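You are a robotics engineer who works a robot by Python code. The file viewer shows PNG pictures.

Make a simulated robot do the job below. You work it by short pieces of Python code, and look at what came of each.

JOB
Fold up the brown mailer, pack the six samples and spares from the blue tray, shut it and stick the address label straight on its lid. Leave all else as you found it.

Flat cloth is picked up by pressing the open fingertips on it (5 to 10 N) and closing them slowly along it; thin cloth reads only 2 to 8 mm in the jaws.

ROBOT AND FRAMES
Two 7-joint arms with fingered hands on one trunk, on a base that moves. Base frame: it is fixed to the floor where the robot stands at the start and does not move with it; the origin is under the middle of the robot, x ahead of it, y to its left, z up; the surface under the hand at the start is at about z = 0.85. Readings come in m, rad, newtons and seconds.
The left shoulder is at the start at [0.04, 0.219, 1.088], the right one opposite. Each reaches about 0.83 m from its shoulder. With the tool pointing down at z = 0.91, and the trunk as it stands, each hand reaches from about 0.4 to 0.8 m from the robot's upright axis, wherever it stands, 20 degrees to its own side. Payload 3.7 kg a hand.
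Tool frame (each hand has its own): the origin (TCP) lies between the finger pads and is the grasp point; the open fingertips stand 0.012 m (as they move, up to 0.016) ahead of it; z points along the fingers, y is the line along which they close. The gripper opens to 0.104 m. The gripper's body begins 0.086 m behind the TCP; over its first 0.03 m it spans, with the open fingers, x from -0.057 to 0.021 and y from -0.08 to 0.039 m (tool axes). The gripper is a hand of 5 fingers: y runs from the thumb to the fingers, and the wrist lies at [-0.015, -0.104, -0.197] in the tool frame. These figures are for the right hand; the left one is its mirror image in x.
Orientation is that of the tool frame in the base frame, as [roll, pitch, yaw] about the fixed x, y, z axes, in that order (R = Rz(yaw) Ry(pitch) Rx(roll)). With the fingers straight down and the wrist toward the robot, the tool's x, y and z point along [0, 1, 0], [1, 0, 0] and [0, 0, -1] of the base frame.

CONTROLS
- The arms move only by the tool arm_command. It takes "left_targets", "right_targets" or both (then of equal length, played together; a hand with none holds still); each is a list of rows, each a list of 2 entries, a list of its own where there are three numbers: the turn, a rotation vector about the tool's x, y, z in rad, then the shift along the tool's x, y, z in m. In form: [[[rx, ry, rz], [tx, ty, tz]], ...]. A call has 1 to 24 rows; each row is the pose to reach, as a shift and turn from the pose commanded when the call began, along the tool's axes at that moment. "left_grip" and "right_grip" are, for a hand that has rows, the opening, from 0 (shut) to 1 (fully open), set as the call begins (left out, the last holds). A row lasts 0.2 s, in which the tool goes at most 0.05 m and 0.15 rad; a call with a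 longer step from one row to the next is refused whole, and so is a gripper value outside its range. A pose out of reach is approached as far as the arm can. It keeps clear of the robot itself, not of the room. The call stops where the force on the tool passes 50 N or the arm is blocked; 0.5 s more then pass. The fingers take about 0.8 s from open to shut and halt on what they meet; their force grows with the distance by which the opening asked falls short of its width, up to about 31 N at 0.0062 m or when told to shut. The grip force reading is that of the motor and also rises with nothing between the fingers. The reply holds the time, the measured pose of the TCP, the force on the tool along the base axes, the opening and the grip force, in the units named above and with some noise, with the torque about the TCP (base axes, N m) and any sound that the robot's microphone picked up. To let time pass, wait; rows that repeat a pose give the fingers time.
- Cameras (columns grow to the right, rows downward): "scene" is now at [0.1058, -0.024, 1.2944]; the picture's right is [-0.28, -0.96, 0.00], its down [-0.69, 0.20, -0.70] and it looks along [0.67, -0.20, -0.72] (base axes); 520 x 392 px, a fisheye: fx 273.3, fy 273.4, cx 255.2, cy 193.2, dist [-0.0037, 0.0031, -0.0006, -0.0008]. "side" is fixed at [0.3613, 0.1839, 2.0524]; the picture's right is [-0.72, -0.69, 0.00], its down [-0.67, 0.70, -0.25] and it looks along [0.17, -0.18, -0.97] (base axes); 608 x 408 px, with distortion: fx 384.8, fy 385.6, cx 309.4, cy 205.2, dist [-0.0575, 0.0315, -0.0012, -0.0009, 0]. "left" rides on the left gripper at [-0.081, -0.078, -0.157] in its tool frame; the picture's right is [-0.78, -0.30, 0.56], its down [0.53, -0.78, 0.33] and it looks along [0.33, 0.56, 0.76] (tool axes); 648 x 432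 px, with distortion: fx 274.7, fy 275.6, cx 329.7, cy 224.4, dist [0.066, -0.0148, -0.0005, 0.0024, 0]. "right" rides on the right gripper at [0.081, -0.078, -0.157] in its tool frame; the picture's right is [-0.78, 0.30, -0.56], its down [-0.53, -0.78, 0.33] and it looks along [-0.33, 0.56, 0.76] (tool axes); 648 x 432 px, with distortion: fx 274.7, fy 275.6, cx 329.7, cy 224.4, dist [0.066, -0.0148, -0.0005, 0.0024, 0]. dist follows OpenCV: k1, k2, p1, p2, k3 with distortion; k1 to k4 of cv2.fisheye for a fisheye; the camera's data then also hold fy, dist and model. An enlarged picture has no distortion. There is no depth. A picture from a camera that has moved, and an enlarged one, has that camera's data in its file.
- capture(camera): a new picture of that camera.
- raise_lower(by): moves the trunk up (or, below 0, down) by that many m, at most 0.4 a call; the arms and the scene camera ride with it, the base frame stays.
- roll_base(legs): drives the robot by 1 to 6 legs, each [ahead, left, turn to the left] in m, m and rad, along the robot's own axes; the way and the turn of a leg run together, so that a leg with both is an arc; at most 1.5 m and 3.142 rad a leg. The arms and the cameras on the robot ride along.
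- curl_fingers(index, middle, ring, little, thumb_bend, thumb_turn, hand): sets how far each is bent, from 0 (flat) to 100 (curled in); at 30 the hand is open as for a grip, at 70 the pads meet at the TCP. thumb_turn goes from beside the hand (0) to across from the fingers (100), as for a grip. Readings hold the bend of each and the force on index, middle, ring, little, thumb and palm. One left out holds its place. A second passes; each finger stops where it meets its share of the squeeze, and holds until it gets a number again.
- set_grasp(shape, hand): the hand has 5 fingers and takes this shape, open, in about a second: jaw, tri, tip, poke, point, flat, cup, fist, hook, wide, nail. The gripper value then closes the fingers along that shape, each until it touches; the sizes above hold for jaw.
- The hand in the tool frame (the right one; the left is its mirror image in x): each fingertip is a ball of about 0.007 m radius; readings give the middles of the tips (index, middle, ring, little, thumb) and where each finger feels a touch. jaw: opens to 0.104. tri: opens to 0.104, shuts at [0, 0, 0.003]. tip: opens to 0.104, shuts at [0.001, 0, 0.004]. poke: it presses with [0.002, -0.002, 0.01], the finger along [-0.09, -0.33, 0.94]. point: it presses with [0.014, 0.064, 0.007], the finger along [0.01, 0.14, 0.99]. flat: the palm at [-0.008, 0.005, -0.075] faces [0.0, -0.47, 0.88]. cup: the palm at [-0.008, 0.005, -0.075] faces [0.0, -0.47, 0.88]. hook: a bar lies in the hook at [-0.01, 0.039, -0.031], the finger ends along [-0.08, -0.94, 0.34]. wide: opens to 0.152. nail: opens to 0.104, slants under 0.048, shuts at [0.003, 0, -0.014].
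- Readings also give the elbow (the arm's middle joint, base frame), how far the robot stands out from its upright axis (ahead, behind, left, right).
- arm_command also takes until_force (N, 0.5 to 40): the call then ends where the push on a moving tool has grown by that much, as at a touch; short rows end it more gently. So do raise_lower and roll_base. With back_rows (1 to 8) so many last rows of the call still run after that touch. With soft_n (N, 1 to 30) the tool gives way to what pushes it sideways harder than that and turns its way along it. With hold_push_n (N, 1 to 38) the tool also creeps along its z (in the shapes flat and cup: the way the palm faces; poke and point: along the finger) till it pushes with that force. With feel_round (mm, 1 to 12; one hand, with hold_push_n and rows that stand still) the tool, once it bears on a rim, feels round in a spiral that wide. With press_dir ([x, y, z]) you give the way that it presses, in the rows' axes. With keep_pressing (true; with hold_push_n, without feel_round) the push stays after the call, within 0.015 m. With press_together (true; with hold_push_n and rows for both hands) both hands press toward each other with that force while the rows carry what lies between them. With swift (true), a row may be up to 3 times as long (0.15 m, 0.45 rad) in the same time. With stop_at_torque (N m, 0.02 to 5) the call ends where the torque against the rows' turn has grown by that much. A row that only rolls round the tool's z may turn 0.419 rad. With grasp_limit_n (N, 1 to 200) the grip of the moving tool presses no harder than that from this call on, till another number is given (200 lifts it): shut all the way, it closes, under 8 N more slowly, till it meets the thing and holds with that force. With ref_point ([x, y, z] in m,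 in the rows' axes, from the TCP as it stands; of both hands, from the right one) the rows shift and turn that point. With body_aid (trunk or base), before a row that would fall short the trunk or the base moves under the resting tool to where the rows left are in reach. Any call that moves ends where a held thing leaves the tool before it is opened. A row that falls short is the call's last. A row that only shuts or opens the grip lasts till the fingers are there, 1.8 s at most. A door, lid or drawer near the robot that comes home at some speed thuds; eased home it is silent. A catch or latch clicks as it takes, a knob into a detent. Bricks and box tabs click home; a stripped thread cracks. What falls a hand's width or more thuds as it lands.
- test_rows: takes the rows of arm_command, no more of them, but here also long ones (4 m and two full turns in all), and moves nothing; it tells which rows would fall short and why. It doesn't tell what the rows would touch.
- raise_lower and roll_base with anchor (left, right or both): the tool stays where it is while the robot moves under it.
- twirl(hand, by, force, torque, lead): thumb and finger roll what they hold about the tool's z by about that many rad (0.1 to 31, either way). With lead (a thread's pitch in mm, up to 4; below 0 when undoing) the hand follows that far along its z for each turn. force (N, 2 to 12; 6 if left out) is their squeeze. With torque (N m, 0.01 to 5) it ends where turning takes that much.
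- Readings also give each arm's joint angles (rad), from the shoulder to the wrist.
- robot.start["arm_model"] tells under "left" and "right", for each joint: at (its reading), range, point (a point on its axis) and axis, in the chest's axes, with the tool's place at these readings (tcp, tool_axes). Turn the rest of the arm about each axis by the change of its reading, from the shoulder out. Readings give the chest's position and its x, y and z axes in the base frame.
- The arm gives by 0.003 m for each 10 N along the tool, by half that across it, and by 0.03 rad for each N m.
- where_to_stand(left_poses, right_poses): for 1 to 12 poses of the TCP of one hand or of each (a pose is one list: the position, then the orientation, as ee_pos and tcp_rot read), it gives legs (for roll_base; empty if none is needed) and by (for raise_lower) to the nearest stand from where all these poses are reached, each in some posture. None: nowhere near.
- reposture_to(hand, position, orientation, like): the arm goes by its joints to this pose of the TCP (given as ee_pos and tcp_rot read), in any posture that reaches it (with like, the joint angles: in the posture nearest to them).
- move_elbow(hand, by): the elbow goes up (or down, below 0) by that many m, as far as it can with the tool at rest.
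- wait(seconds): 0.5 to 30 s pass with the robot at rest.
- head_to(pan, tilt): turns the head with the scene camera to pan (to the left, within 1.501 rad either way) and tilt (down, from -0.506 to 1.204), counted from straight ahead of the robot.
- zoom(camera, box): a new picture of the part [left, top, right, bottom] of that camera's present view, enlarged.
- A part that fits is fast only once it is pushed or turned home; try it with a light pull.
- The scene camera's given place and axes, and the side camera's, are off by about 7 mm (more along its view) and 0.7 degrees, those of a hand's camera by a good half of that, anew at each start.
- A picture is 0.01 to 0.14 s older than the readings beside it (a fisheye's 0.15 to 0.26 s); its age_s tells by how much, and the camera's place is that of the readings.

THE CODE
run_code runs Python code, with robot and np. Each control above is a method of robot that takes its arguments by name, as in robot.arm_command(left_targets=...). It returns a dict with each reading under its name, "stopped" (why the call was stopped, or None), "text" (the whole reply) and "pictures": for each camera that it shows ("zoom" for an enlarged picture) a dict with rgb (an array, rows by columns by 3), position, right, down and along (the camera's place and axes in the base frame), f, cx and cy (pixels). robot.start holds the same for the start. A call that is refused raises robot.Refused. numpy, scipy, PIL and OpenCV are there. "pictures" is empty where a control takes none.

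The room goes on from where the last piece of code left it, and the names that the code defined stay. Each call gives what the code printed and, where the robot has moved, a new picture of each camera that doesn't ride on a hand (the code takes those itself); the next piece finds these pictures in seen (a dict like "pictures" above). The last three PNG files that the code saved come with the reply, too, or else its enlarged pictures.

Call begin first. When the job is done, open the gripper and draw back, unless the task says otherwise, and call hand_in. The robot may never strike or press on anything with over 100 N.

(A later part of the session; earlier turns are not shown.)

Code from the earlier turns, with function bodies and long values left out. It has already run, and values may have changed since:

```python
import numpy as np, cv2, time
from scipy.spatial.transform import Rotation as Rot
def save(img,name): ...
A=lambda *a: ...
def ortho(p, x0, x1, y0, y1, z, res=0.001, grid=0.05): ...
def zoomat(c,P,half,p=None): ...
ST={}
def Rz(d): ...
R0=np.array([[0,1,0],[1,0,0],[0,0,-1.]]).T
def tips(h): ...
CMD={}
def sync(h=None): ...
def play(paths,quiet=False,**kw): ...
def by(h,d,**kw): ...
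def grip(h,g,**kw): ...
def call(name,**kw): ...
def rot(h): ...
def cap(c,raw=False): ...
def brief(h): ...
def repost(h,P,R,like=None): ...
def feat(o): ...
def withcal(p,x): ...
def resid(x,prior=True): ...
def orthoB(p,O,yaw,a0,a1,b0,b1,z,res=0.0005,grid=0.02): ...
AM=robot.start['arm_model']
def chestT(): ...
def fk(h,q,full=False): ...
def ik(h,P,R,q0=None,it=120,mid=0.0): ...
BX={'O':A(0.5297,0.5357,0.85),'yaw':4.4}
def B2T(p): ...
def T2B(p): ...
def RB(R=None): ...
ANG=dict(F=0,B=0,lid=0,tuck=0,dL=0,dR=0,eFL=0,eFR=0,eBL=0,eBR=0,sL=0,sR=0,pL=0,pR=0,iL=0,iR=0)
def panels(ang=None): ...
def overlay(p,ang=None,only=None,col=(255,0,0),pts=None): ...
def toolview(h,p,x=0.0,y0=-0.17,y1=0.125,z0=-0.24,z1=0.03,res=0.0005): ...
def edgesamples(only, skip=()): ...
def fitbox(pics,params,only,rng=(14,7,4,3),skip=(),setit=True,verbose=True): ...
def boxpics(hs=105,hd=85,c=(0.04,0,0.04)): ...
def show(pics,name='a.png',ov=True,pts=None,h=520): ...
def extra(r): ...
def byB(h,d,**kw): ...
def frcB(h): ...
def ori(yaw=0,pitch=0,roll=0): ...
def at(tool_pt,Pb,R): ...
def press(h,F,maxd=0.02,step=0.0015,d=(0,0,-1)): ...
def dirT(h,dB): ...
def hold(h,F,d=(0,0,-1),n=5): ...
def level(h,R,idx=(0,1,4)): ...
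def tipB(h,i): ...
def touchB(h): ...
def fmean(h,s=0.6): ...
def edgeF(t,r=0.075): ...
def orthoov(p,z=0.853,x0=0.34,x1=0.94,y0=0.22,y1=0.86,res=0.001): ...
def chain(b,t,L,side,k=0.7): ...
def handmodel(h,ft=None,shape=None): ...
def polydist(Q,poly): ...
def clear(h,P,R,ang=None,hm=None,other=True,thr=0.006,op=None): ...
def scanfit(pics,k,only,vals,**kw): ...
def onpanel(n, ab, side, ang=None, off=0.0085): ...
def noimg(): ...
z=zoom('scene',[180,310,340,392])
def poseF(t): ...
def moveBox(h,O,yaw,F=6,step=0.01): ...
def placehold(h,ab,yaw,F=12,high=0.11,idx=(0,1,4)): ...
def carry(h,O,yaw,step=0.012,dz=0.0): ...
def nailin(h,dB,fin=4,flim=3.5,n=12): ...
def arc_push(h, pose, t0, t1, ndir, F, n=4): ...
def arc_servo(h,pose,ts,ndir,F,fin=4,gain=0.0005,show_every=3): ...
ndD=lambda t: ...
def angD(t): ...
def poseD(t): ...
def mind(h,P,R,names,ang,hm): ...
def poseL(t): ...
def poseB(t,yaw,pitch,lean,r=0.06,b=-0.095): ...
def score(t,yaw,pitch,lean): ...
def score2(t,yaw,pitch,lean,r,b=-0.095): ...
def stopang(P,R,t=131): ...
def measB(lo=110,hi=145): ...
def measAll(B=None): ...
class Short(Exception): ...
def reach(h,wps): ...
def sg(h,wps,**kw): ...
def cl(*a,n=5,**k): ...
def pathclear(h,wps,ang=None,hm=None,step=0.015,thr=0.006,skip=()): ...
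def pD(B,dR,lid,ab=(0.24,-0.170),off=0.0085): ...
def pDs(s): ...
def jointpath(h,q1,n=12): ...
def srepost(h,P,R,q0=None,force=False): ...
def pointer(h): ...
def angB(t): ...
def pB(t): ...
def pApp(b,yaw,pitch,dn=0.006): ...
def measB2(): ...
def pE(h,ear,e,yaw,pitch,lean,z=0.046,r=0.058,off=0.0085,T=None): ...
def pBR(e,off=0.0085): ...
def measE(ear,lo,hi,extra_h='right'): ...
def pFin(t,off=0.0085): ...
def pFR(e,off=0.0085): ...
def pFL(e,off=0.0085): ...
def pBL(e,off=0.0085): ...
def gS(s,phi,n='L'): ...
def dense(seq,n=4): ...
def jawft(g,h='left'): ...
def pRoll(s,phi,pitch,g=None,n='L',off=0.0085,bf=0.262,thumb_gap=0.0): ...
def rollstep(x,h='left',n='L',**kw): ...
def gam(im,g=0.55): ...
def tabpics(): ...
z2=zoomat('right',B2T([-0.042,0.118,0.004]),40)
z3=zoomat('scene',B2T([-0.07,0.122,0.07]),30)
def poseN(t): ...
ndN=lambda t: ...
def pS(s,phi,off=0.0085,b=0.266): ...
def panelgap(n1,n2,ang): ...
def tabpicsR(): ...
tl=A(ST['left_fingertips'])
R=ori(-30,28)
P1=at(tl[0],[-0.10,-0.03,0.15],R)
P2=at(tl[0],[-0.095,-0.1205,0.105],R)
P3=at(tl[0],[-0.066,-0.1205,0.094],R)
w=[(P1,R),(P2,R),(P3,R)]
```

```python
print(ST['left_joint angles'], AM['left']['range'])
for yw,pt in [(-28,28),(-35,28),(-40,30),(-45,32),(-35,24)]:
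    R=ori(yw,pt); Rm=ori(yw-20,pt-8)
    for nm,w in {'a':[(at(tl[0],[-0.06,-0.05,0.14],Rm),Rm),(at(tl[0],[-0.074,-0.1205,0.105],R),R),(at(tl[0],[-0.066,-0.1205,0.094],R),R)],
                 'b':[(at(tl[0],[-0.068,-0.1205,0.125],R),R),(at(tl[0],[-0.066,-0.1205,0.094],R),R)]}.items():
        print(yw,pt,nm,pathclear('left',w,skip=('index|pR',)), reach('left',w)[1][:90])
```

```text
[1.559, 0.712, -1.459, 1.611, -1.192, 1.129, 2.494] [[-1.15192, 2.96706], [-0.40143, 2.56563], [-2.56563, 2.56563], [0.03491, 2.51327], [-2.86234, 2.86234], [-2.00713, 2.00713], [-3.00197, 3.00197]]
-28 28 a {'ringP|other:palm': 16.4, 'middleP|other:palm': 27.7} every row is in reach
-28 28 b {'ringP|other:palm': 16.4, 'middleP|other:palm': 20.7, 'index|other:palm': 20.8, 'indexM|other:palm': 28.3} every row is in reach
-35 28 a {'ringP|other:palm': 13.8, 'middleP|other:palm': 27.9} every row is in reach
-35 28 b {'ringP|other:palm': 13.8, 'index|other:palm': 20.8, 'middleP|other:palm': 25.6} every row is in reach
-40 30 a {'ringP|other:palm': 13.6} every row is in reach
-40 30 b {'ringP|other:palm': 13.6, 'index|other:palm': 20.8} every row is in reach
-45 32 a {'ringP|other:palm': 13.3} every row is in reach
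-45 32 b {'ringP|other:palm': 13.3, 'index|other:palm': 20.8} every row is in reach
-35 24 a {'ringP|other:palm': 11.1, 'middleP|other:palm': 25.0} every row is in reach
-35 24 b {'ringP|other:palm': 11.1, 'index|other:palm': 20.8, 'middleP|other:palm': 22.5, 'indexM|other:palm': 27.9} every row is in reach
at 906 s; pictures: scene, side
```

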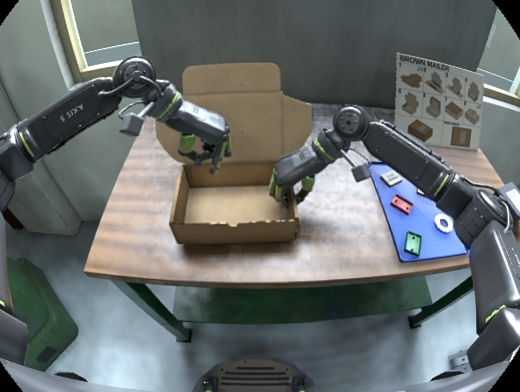

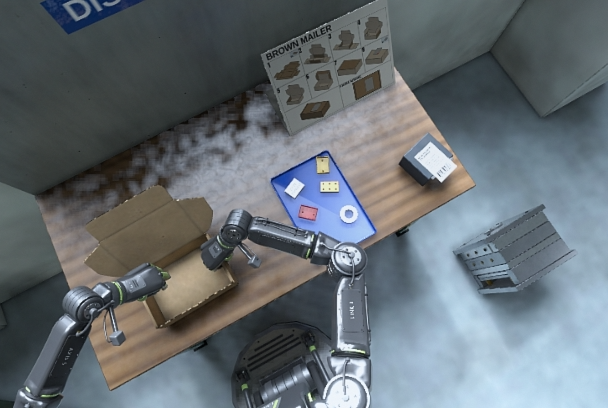

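```python
yw,pt=-33,27
R=ori(yw,pt); Rm=ori(yw-20,pt-8)
w=[(at(tl[0],[-0.06,-0.05,0.14],Rm),Rm),(at(tl[0],[-0.074,-0.1205,0.105],R),R),(at(tl[0],[-0.066,-0.1205,0.094],R),R)]
sg('left',w,step=0.025,rstep=0.1)
print(tipB('left',0), ST['left_joint angles'])
z=zoomat('scene',B2T([-0.07,-0.122,0.07]),45); z2=zoomat('left',B2T([-0.066,-0.12,0.08]),80); z3=zoomat('right',B2T([-0.066,-0.12,0.08]),80)
show([z,z2,z3],ov=False,h=400)
```

```text
L p=[0.4607 0.4537 0.9372] f=[-0.7  0.1  1.6] gap=0.0001 gf=0.0 ff=[1.1, 0.1, 0.0, 0.0, 0.0, 0.0]
[-0.0674 -0.1224  0.085 ] [1.876, 0.133, -2.224, 2.173, 0.227, -1.201, 2.15]
at 910 s; pictures: scene, side, a.png
```

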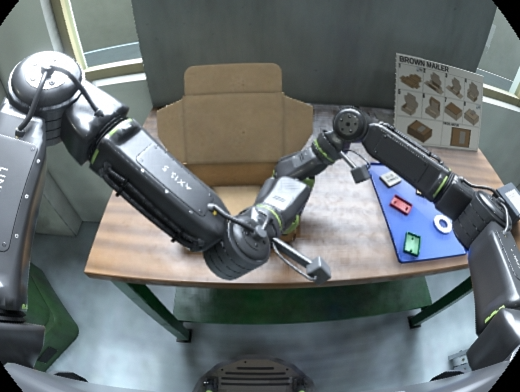

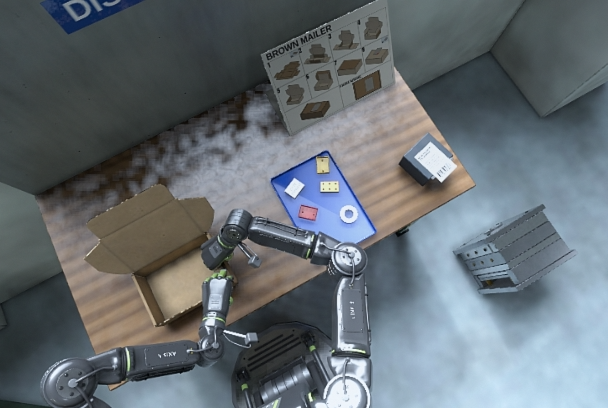

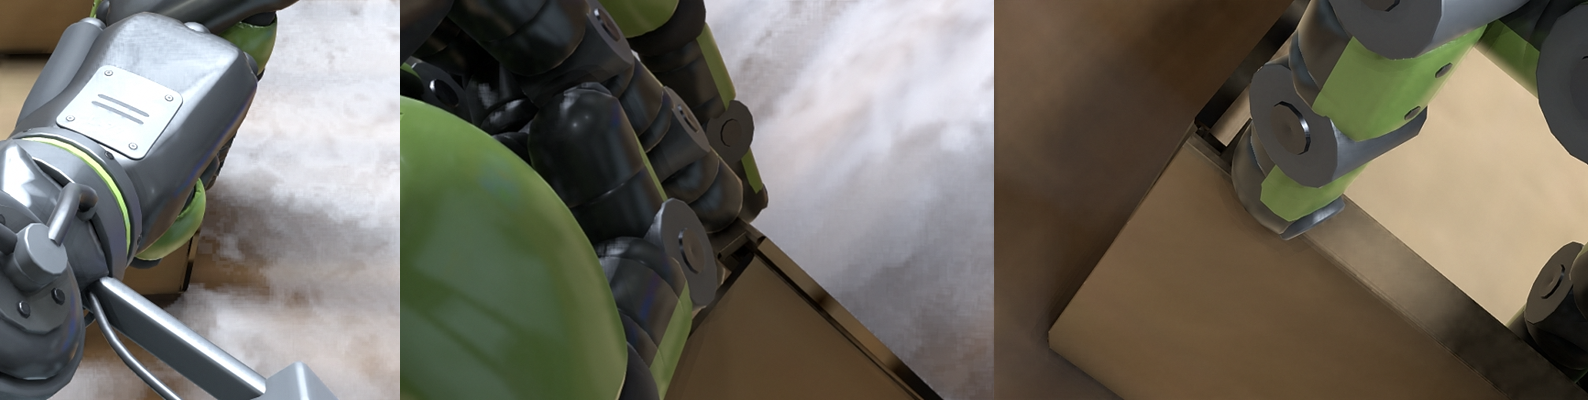

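```python
call('wait',seconds=1.0)
print(brief('left'),CMD['left'][0],tipB('left',0),np.degrees(Rot.from_matrix(rot('left').T@CMD['left'][1]).as_rotvec()))
print(brief('right'),CMD['right'][0],chestT()[0], ST['left_fingertips'])
```

```text
L p=[0.4605 0.4537 0.9369] f=[-0.9 -0.8  1.4] gap=0.0001 gf=0.2 ff=[1.1, 0.0, 0.1, 0.1, 0.0, 0.0] [0.4627 0.4548 0.9467] [-0.0677 -0.1225  0.0847] [-0.6672 -0.0681 -0.1198]
R p=[0.5249 0.4548 0.8875] f=[ 0.5 -0.  -1. ] gap=0.0057 gf=7.2 ff=[2.9, 1.9, 0.9, 0.0, 5.3, 0.0] [0.5248 0.4547 0.8862] [0.0349 0.5311 1.1682] [[-0.0019, 0.001, 0.003], [0.0088, -0.0031, -0.0463], [0.0253, -0.0062, -0.0549], [0.0384, -0.0088, -0.062], [-0.0062, -0.0026, -0.0405]]
at 911 s; pictures: scene, side
```

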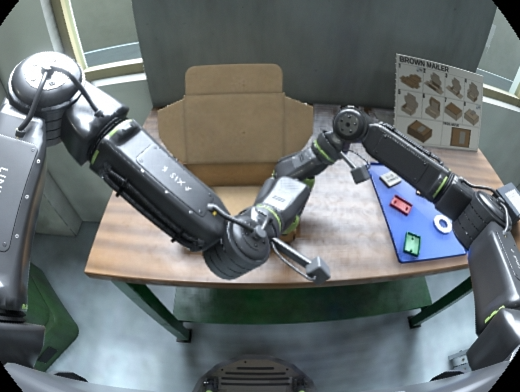

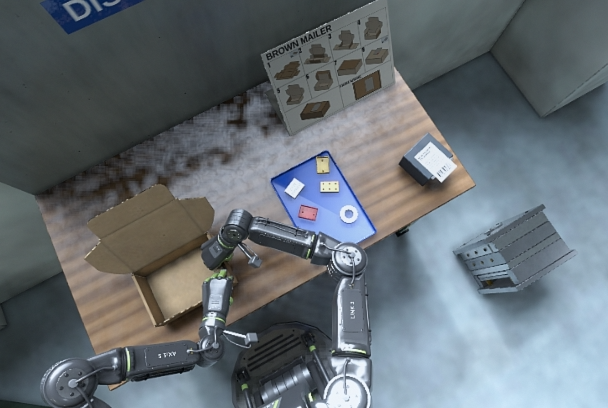

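```python
sync('left')
byB('left',[0.001,0.002,0.002],quiet=True); print(tipB('left',0),frcB('left').round(1))
for k in range(10):
    r=by('left',[0,0,-0.0015],quiet=True)
    print(k,tipB('left',0),frcB('left').round(1),frcB('right').round(1),ST['right_finger_gap'])
    if frcB('left')[2]>18: break
z3=zoomat('right',B2T([-0.066,-0.12,0.06]),80); z2=zoomat('left',B2T([-0.08,-0.12,0.06]),80)
show([z2,z3],ov=False,h=430)
```

```text
[-0.0668 -0.1203  0.0863] [-1.2  0.5  0.8]
0 [-0.0663 -0.1205  0.0858] [-0.3 -0.4  1.6] [-0.4  0.1 -0.2] 0.005
1 [-0.067  -0.1202  0.084 ] [-0.  -1.1  1.8] [ 0.2  1.6 -0.5] 0.0053
2 [-0.0672 -0.1201  0.0836] [ 0.5 -1.1  4.8] [1.1 0.6 0. ] 0.0053
3 [-0.067  -0.1198  0.0837] [-0.7  0.   5.9] [ 0.7  1.3 -0.4] 0.0053
4 [-0.0658 -0.1195  0.0832] [-0.8 -1.   9.5] [1.1 0.9 0.7] 0.0056
5 [-0.0657 -0.1198  0.083 ] [-0.2 -1.  11.7] [ 0.4 -0.3  0.2] 0.0057
6 [-0.0661 -0.1197  0.0827] [ 0.2 -0.3 13.3] [ 2.2 -0.1  0.9] 0.0057
7 [-0.0661 -0.1197  0.0828] [-1.5  0.9 14.4] [ 2.   0.4 -0.4] 0.0057
8 [-0.0656 -0.1194  0.0829] [-1.4  0.9 17.7] [ 1.7 -0.8 -0.3] 0.0057
  > heard: click, click
9 [-0.0657 -0.1195  0.0828] [-2.5  0.7 21.4] [ 2.5 -0.3 -0.1] 0.0057
at 917 s; pictures: scene, side, a.png
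```

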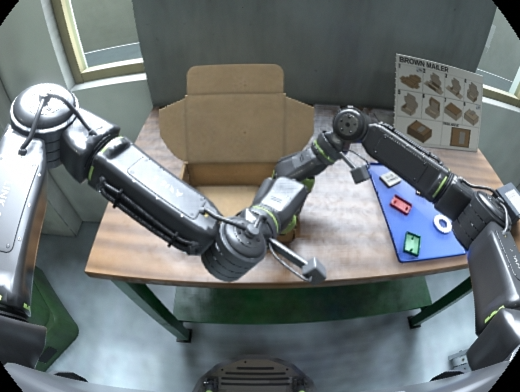

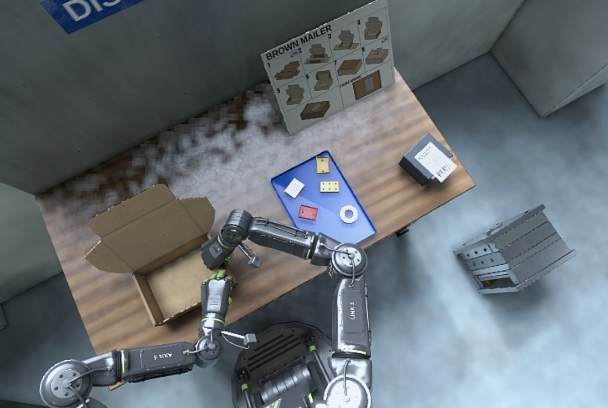

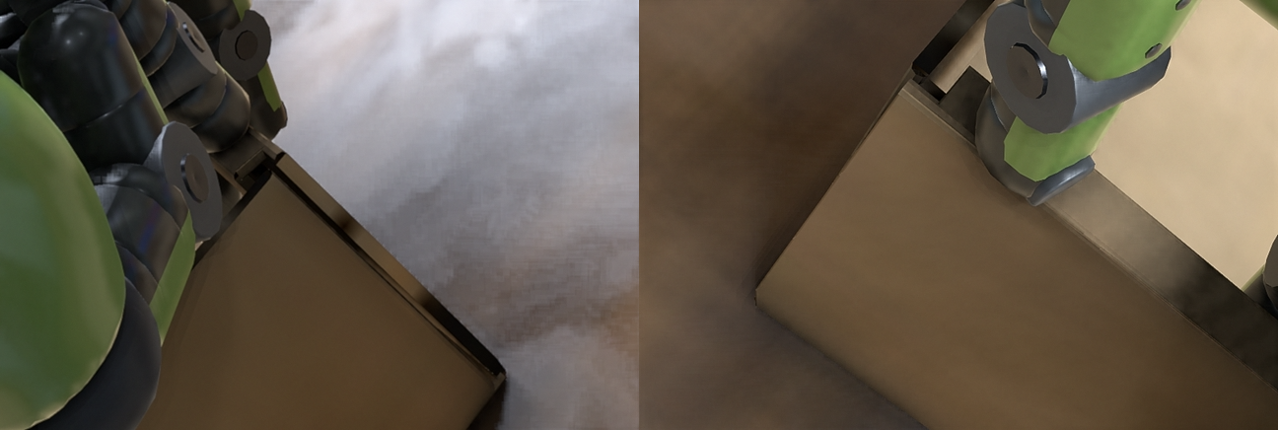

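```python
by('left',[0,0,0.03],step=0.005)
print(brief('right'),T2B(tips('right'))[[0,1,4]])
R=ori(-60,15)
sg('left',[(at(tl[0],[-0.05,-0.02,0.15],R),R)],step=0.025,rstep=0.1)
r=play({'right':[CMD['right']]*4},right_grip=0.3)
print(frcB('right'))
z1=zoomat('left',B2T([-0.042,-0.118,0.004]),60); z2=zoomat('scene',B2T([-0.0,-0.122,0.04]),50)
show([z1,z2],ov=False,h=430)
```

```text
L p=[0.4612 0.4581 0.9546] f=[ 0.  -0.7  0.6] gap=0.0001 gf=0.0 ff=[0.1, 0.1, 0.0, 0.0, 0.0, 0.0]
R p=[0.5237 0.4549 0.8881] f=[ 0.5  0.6 -0.4] gap=0.0061 gf=6.9 ff=[3.4, 2.1, 0.4, 0.1, 5.7, 0.0] [[-0.0113 -0.1116  0.0337]
 [ 0.0055 -0.1116  0.035 ]
 [-0.0045 -0.1318  0.0346]]
L p=[0.4718 0.5591 1.0022] f=[0.5 0.1 0.7] gap=0.0001 gf=0.0 ff=[0.0, 0.1, 0.0, 0.0, 0.0, 0.0]
R p=[0.5246 0.4553 0.8856] f=[ 0.3 -0.2  0. ] gap=0.0309 gf=0.0 ff=[0.0, 0.0, 0.0, 0.0, 0.1, 0.0]
[ 0.2676 -0.2416  0.    ]
at 923 s; pictures: scene, side, a.png
```

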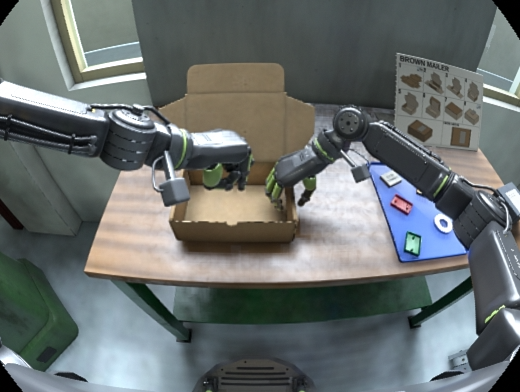

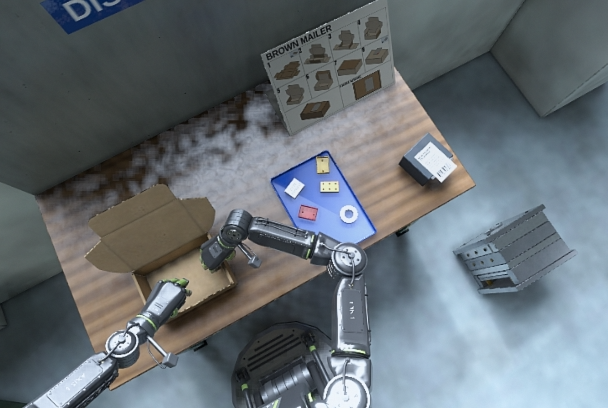

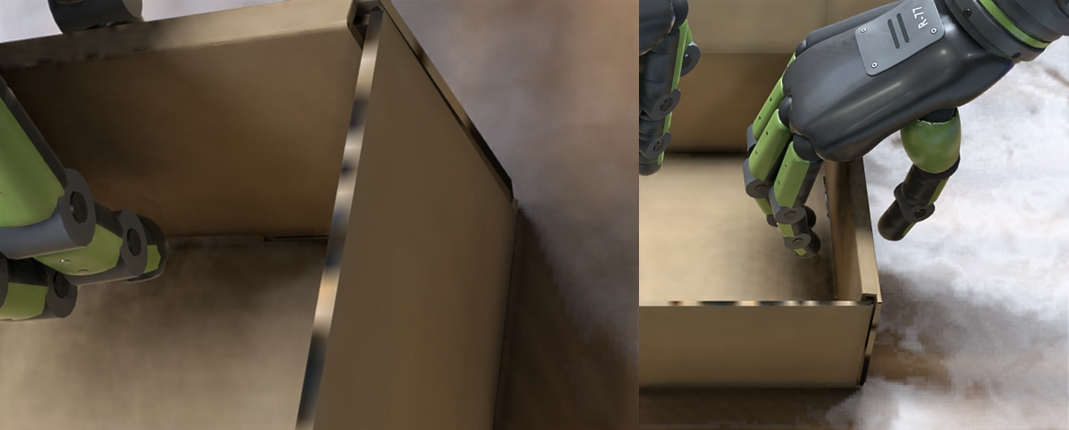

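```python
sg('right',[(CMD['right'][0]+A(0,0,0.09),None),(CMD['right'][0]+A(-0.02,-0.10,0.14),None)],grasp_limit_n=200)
call('set_grasp',shape='jaw',hand='left')
R=ori(-90,0)
sg('left',[(B2T([-0.02,0.08,0.16]),R)],step=0.025,rstep=0.1)
z1=zoomat('left',B2T([0,-0.118,0.02]),75); z2=zoomat('right',B2T([0,0.118,0.02]),60)
show([z1,z2],'b.png',ov=False,h=430)
pics=boxpics(); show(pics)
```

```text
R p=[0.5032 0.3557 1.0244] f=[ 0.6  1.  -0.2] gap=0.0309 gf=0.2 ff=[0.0, 0.0, 0.1, 0.0, 0.0, 0.1]
L p=[0.4979 0.6588 1.011 ] f=[ 0.5  0.7 -0.6] gap=0.0951 gf=0.0 ff=[0.0, 0.0, 0.1, 0.0, 0.0, 0.0]
at 929 s; pictures: scene, side, b.png, a.png
```

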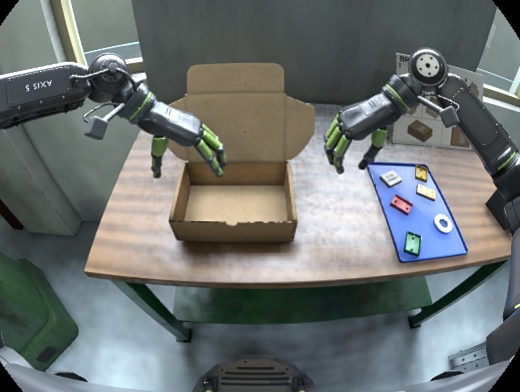

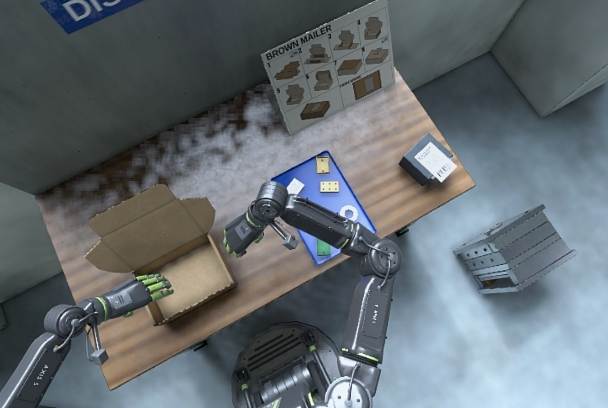

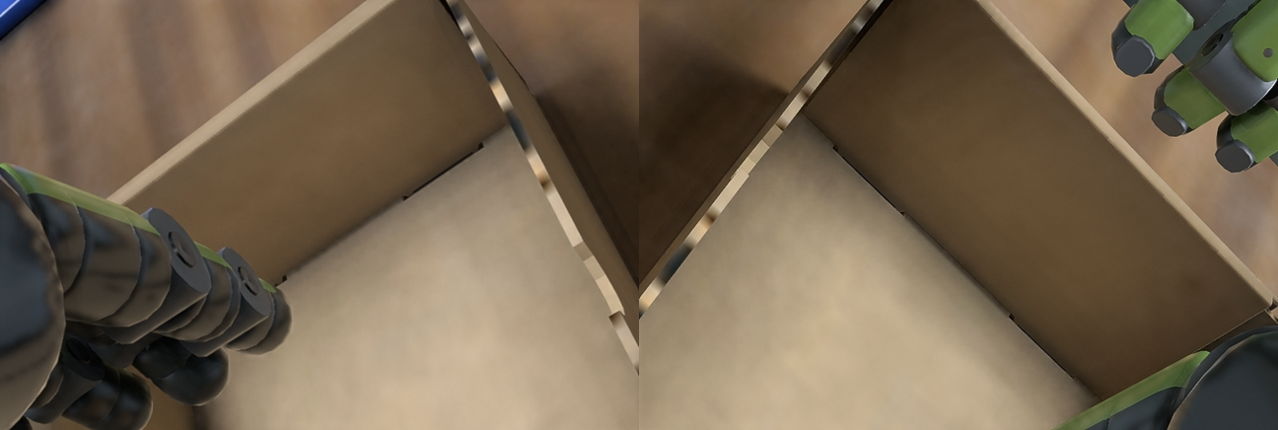

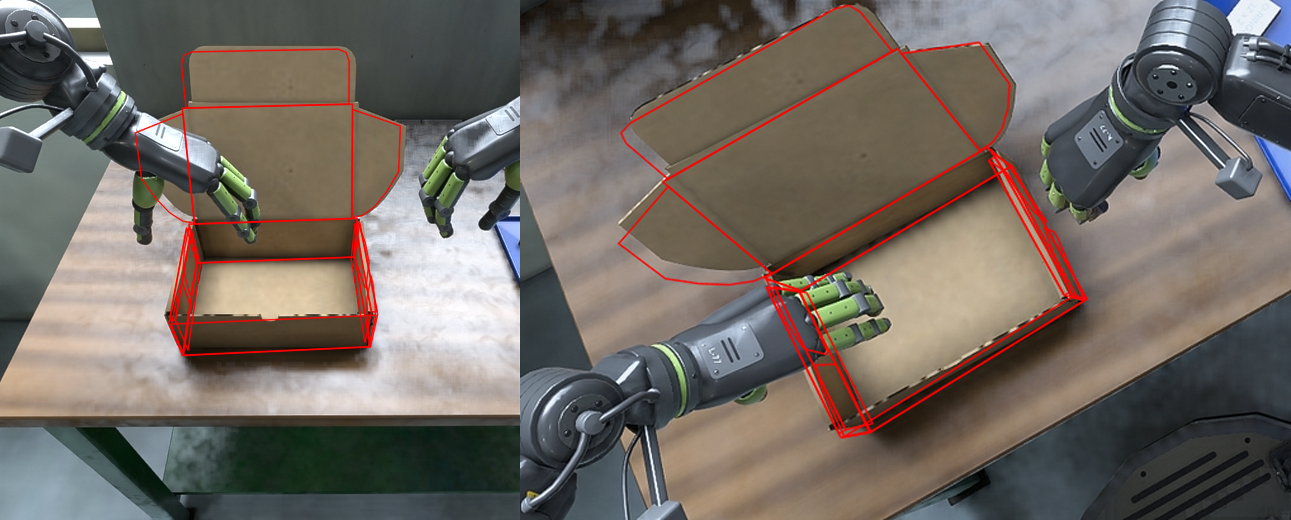

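```python
pics=boxpics()
fitbox(pics,['x','y','yaw','lid','B','F','dL','dR'],['tuck','dL','dR','F'])
show(pics,'a.png')
R=ori(20,0)
print(reach('right',[(A(0.52,0.17,1.02),R)]))
sg('right',[(A(0.52,0.17,1.02),R)],grip=0.3)
p=cap('right'); save(p['rgb'],'b.png')
z=zoomat('scene',A(0.54,0.1,0.86),70); show([z],'c.png',ov=False)
```

```text
fit [0.5372 0.5764 0.85  ] 0.7 {'lid': np.float64(-26.5), 'B': np.float64(87.4), 'F': np.float64(81.5), 'dL': np.float64(5.0), 'dR': np.float64(14.7)} n 300 inl 0.83
(True, 'every row is in reach')
R p=[0.5197 0.1713 1.0183] f=[-0.1  0.6  0.4] gap=0.0309 gf=0.0 ff=[0.0, 0.1, 0.0, 0.0, 0.0, 0.0]
at 937 s; pictures: scene, side, a.png, b.png, c.png
```

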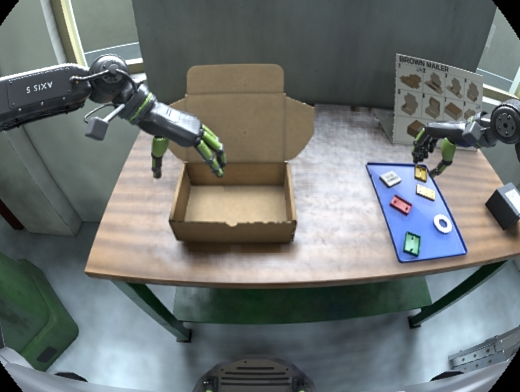

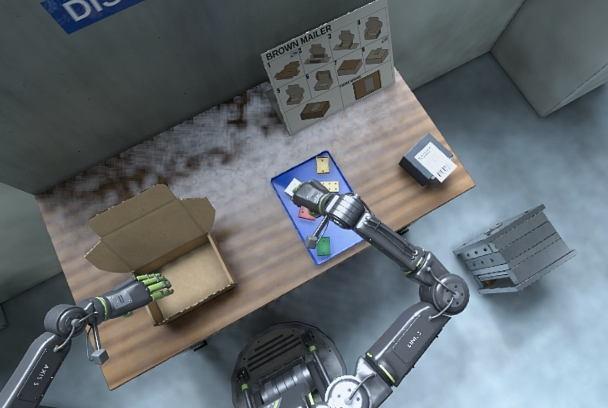

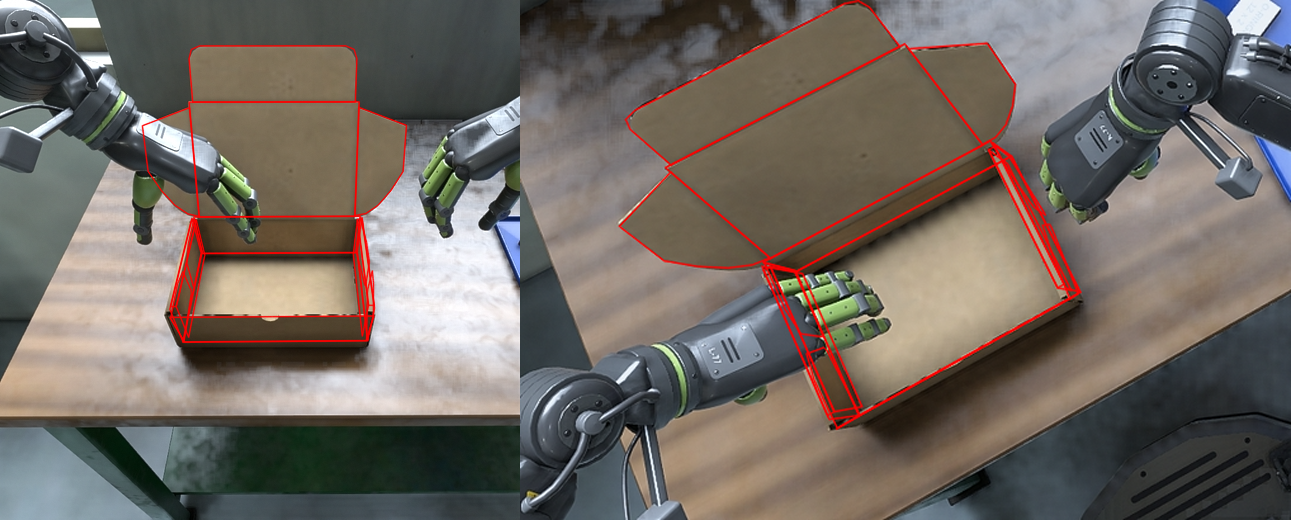

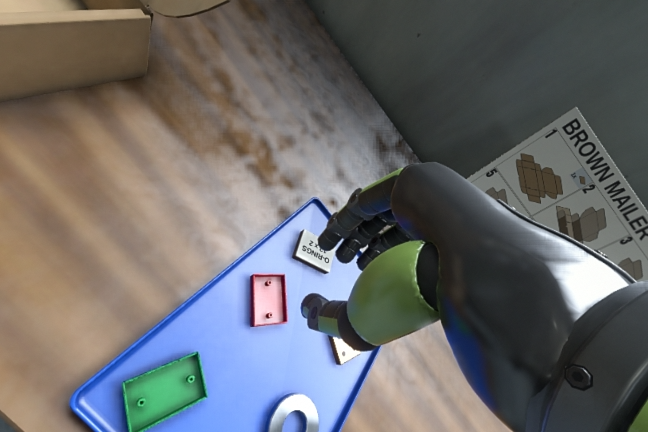

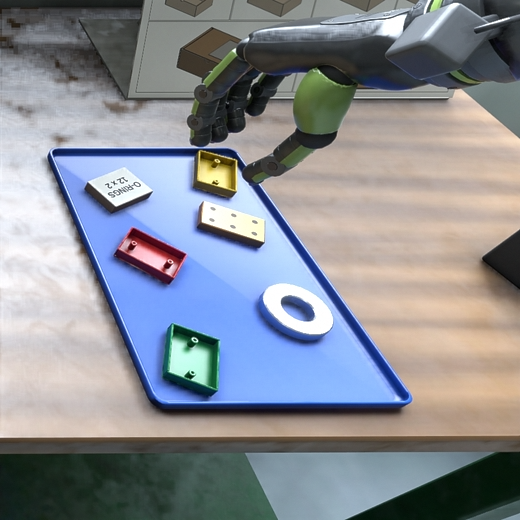

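```python
V={}
V['r1']=cap('right'); V['sc']=zoomat('scene',A(0.54,0.1,0.86),70)
R=ori(20,0)
sg('right',[(A(0.60,0.02,1.02),R)])
V['r2']=cap('right')
sg('right',[(A(0.50,-0.12,1.03),ori(0,0))])
V['r3']=cap('right'); V['side']=zoomat('side',A(0.54,0.1,0.86),85); V['sc']=zoomat('scene',A(0.54,0.1,0.86),70)
ims=[ortho(V[k],0.36,0.72,-0.03,0.23,0.865,res=0.0006,grid=0.02) for k in ('side','sc','r2','r3')]
save(np.hstack(ims),'a.png')
save(np.hstack([V['r2']['rgb'],V['r3']['rgb']]),'b.png')
```

```text
R p=[0.6003 0.0181 1.0187] f=[-0.7 -0.4  0.6] gap=0.0309 gf=0.1 ff=[0.0, 0.0, 0.0, 0.0, 0.0, 0.0]
R p=[ 0.4982 -0.1194  1.0286] f=[-0.  -0.6  0.1] gap=0.0309 gf=0.1 ff=[0.0, 0.0, 0.1, 0.1, 0.1, 0.0]
at 943 s; pictures: scene, side, a.png, b.png
```

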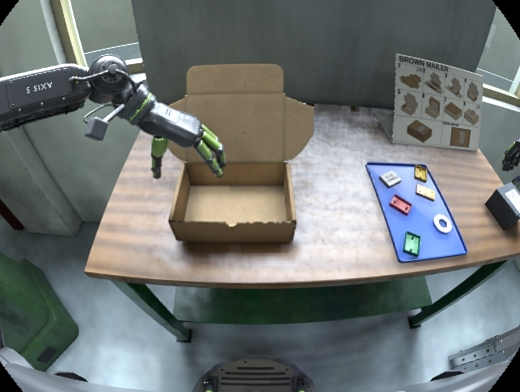

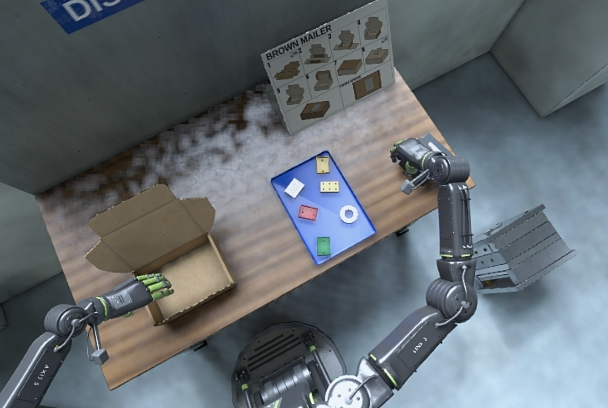

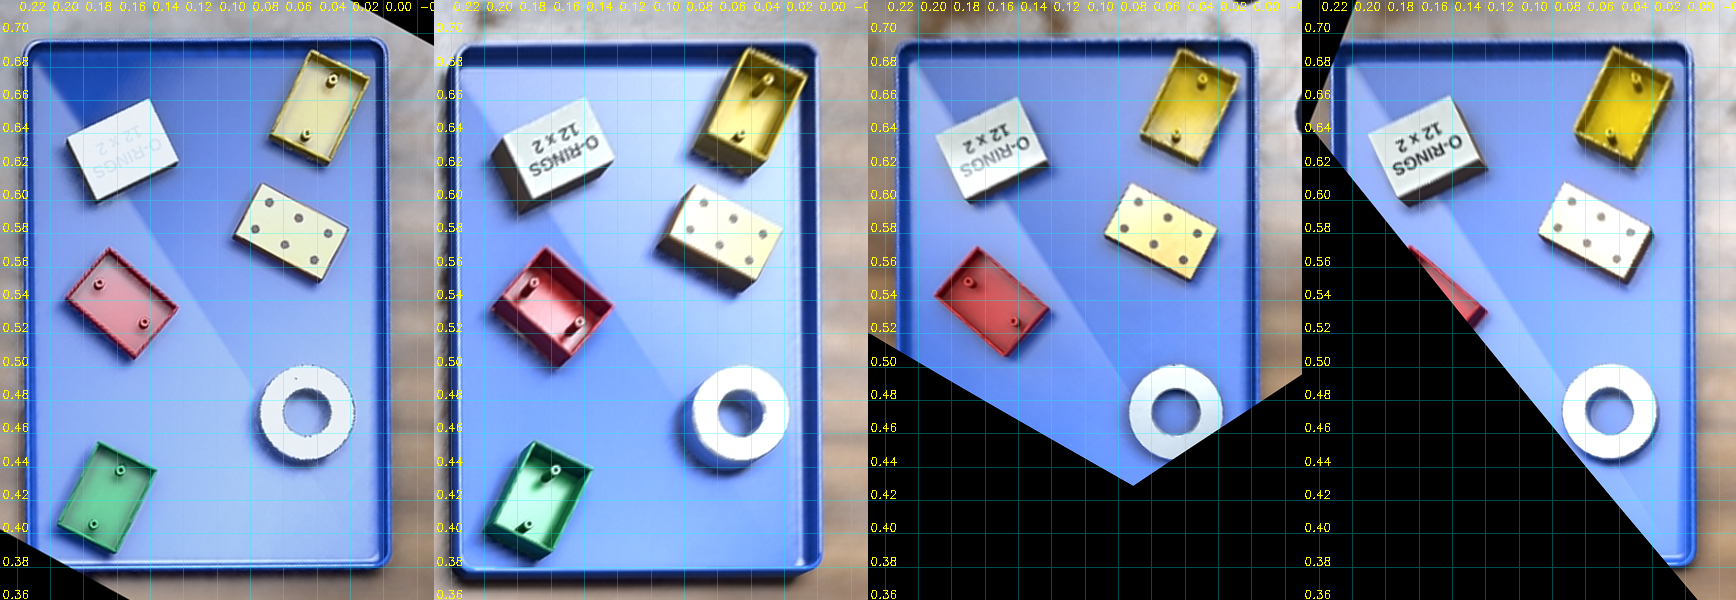

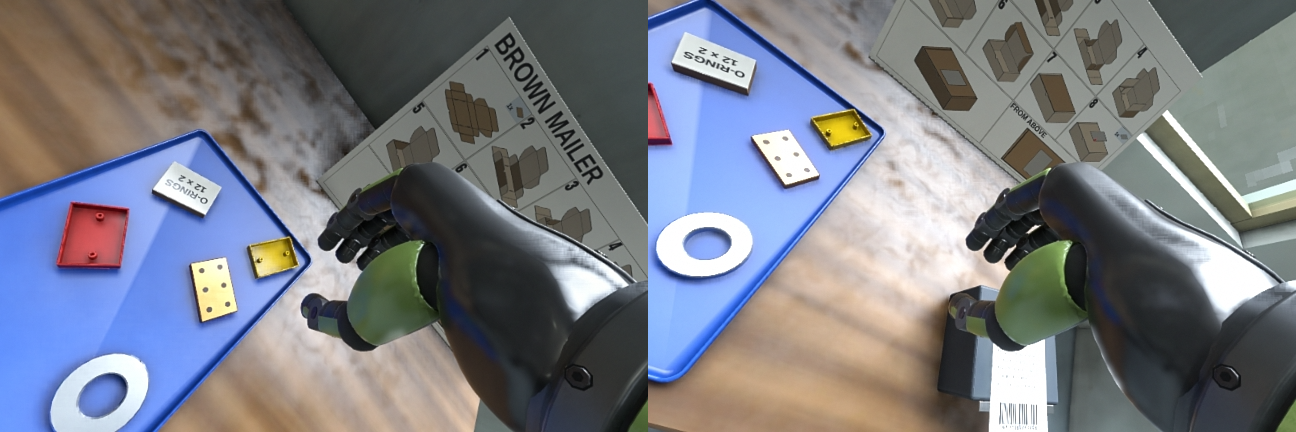

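```python
ITEMS={'green':((0.4215,0.1652),64.6,0.039),'red':((0.5378,0.1571),-39.6,0.040),'white':((0.630,0.1564),25.4,0.0405),
       'plate':((0.581,0.0554),-28.9,0.036),'yellow':((0.656,0.0383),63.4,0.0396),'ring':((0.4728,0.0458),45,0.0576)}
sg('left',[(A(0.47,0.80,1.03),ori(-70,0))])
sg('right',[(A(0.48,0.12,1.03),Rz(45)@R0)])
call('set_grasp',shape='tri',hand='right')
for g in (0.66,0.5,0.38):
    grip('right',g,quiet=True); print(g,ST['right_finger_gap'],ST['right_fingertips'])
pics=boxpics(); ANG.update(B=84,F=88,lid=-24); BX['O']=A(0.526,0.577,0.85); BX['yaw']=0.8
show(pics,'a.png',h=600); show(pics,'b.png',ov=False,h=600)
```

```text
L p=[0.4711 0.8043 1.028 ] f=[-0.3 -0.5  0.9] gap=0.0951 gf=0.0 ff=[0.0, 0.1, 0.1, 0.1, 0.0, 0.0]
R p=[0.4783 0.1207 1.0305] f=[-1.2  1.4 -0.2] gap=0.0309 gf=0.0 ff=[0.0, 0.0, 0.0, 0.0, 0.0, 0.0]
0.66 0.0686 [[0.0085, 0.0408, 0.0036], [-0.0095, 0.0409, 0.0039], [-0.0245, -0.0069, -0.0554], [-0.0367, -0.0083, -0.0615], [0.0005, -0.0423, 0.0032]]
0.5 0.0501 [[0.0077, 0.0331, 0.0043], [-0.0084, 0.0336, 0.003], [-0.0245, -0.0069, -0.0554], [-0.0365, -0.008, -0.0623], [-0.0003, -0.033, 0.0028]]
0.38 0.0344 [[0.0091, 0.025, 0.0036], [-0.0097, 0.0254, 0.0039], [-0.0255, -0.0066, -0.0556], [-0.0368, -0.0074, -0.0624], [0.0005, -0.0226, 0.0024]]
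at 954 s; pictures: scene, side, a.png, b.png
```

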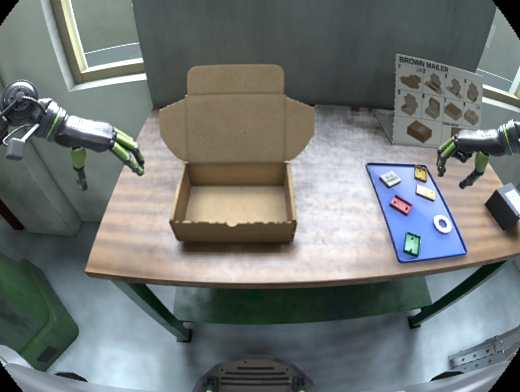

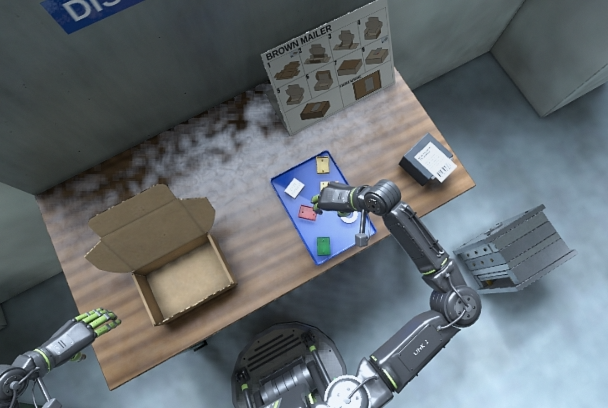

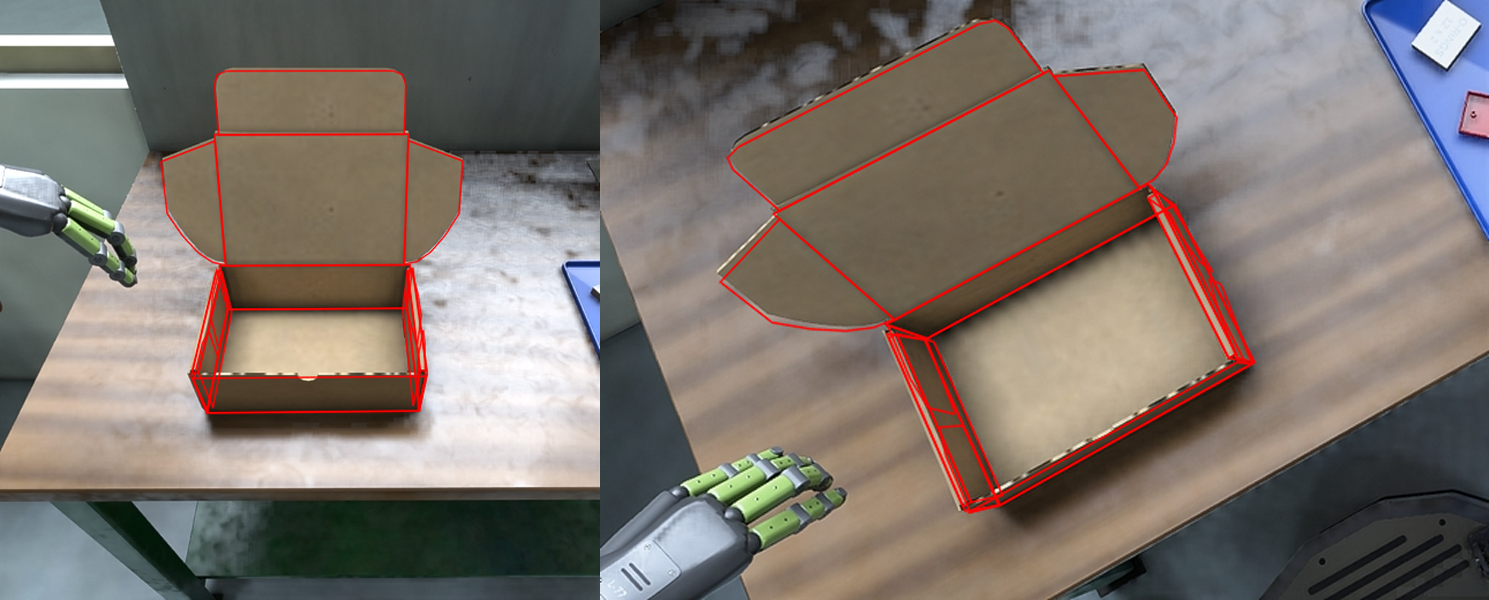

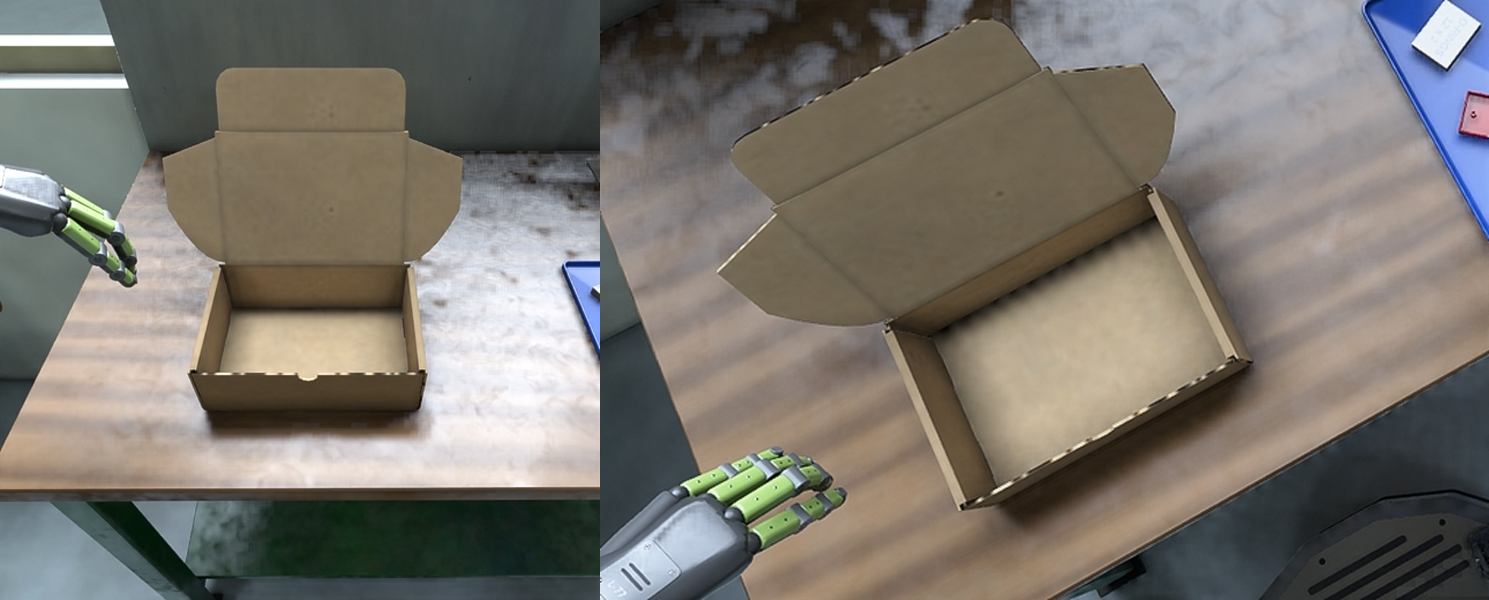

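```python
BX['O']=A(0.527,0.578,0.85); BX['yaw']=0.8; ANG.update(B=85,F=88.5,lid=-24.5,eFL=90,eFR=90,eBL=90,eBR=90)
grip('right',0.46,quiet=True); hm=handmodel('right'); print(ST['right_finger_gap'])
for a in (0.036,-0.025):
    for b in (0.06,0,-0.06):
        for yw in (90,):
            R=ori(yw); P=B2T([a,b,0.0145])
            print(a,b,yw,cl('right',P,R,hm=hm,thr=0.008),reach('right',[(B2T([a,b,0.15]),R),(P,R)])[1][:80])
for k,(c,yw,w) in ITEMS.items():
    R=Rz(yw)@R0
    print(k,reach('right',[(A(c[0],c[1],0.95),R),(A(c[0],c[1],0.864),R)])[1][:200])
```

```text
0.0461
0.036 0.06 90 {'middleP|iL': -5.3, 'middleM|iL': -4.8, 'indexP|iL': -0.4, 'middleP|eBL': -0.3, 'indexM|iL': 0.1} every row is in reach
0.036 0 90 {'index|floor': 0.4, 'thumb|floor': 1.2, 'middle|floor': 1.4, 'littleP|B': 2.2, 'littleM|B': 2.7} every row is in reach
0.036 -0.06 90 {'thumbP|iR': -3.7, 'thumbP|pR': 0.0, 'index|floor': 0.4, 'thumb|floor': 1.2, 'thumbP|eBR': 1.3} every row is in reach
-0.025 0.06 90 {'middleP|iL': -5.3, 'middleM|iL': -4.8, 'indexP|iL': -0.4, 'middleP|eFL': -0.3, 'indexM|iL': 0.1} every row is in reach
-0.025 0 90 {'index|floor': 0.4, 'thumb|floor': 1.2, 'middle|floor': 1.4, 'index|table': 3.4, 'thumb|table': 4.2} every row is in reach
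-0.025 -0.06 90 {'thumbP|iR': -3.7, 'thumbP|pR': 0.0, 'index|floor': 0.4, 'thumb|floor': 1.2, 'thumbP|eFR': 1.3} every row is in reach
green every row is in reach
red every row is in reach
white every row is in reach
plate every row is in reach
yellow right hand would fall short: row 1, 2 (row 1: the arm is stretched; short by 0.05 m and 0.087 rad; no clear posture reaches the last pose from here; it does with the base 0.071 m ahead and -0.071 to t
ring every row is in reach
at 958 s; pictures: scene, side
```

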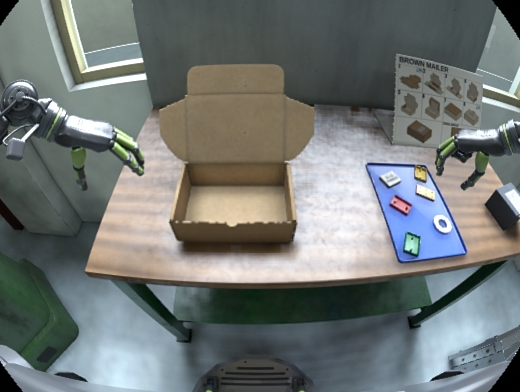

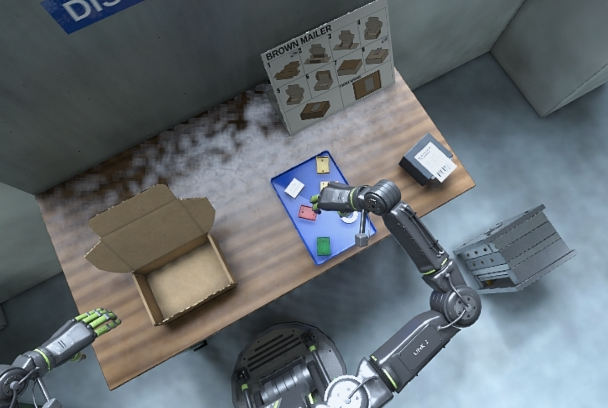

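```python
print(chestT()[0], ST.get('stands out'), ST.get('robot x'), [k for k in ST if not k.startswith(('left','right'))])
call('roll_base',legs=[[0.018,-0.10,0.0]],anchor='both'); sync()
print(chestT()[0], np.degrees(np.arctan2(chestT()[1][1,0],chestT()[1][0,0])))
for a in (0.036,-0.025):
    for b in (0.048,-0.048):
        R=ori(90); P=B2T([a,b,0.0145])
        print(a,b,cl('right',P,R,hm=hm,thr=0.008),reach('right',[(B2T([a,b,0.13]),R),(P,R)])[1][:80])
for k,(c,yw,w) in ITEMS.items():
    R=Rz(yw)@R0
    print(k,reach('right',[(A(c[0],c[1],0.93),R),(A(c[0],c[1],0.864),R)])[1][:200])
```

```text
[0.0327 0.5303 1.1681] [0.508, 0.34, 0.581, 0.59] None ['stopped', 'text', 't', 'trunk travel left (down, up)', 'robot x, y, heading', 'stands out', 'chest position', 'chest axes', 'head pan, tilt', 'arm_model', 'stopped in row 15 (right hand)', 'stopped in row 10 (left hand)', 'stopped in row 11 (right hand)', 'stopped in row 12 (right hand)', 'stopped in row 4 (right hand)', 'heard']
[0.0493 0.4306 1.1683] -0.2656411023663775
0.036 0.048 {'index|floor': 0.4, 'thumb|floor': 1.2, 'middle|floor': 1.4, 'littleP|B': 2.2, 'littleM|B': 2.7} every row is in reach
0.036 -0.048 {'index|floor': 0.4, 'thumb|floor': 1.2, 'middle|floor': 1.4, 'littleP|B': 2.2, 'littleM|B': 2.7} every row is in reach
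-0.025 0.048 {'index|floor': 0.4, 'thumb|floor': 1.2, 'middle|floor': 1.4, 'index|table': 3.4, 'thumb|table': 4.2} every row is in reach
-0.025 -0.048 {'index|floor': 0.4, 'thumb|floor': 1.2, 'middle|floor': 1.4, 'index|table': 3.4, 'thumb|table': 4.2} every row is in reach
green every row is in reach
red every row is in reach
white every row is in reach
plate every row is in reach
yellow every row is in reach
ring every row is in reach
at 964 s; pictures: scene, side
```

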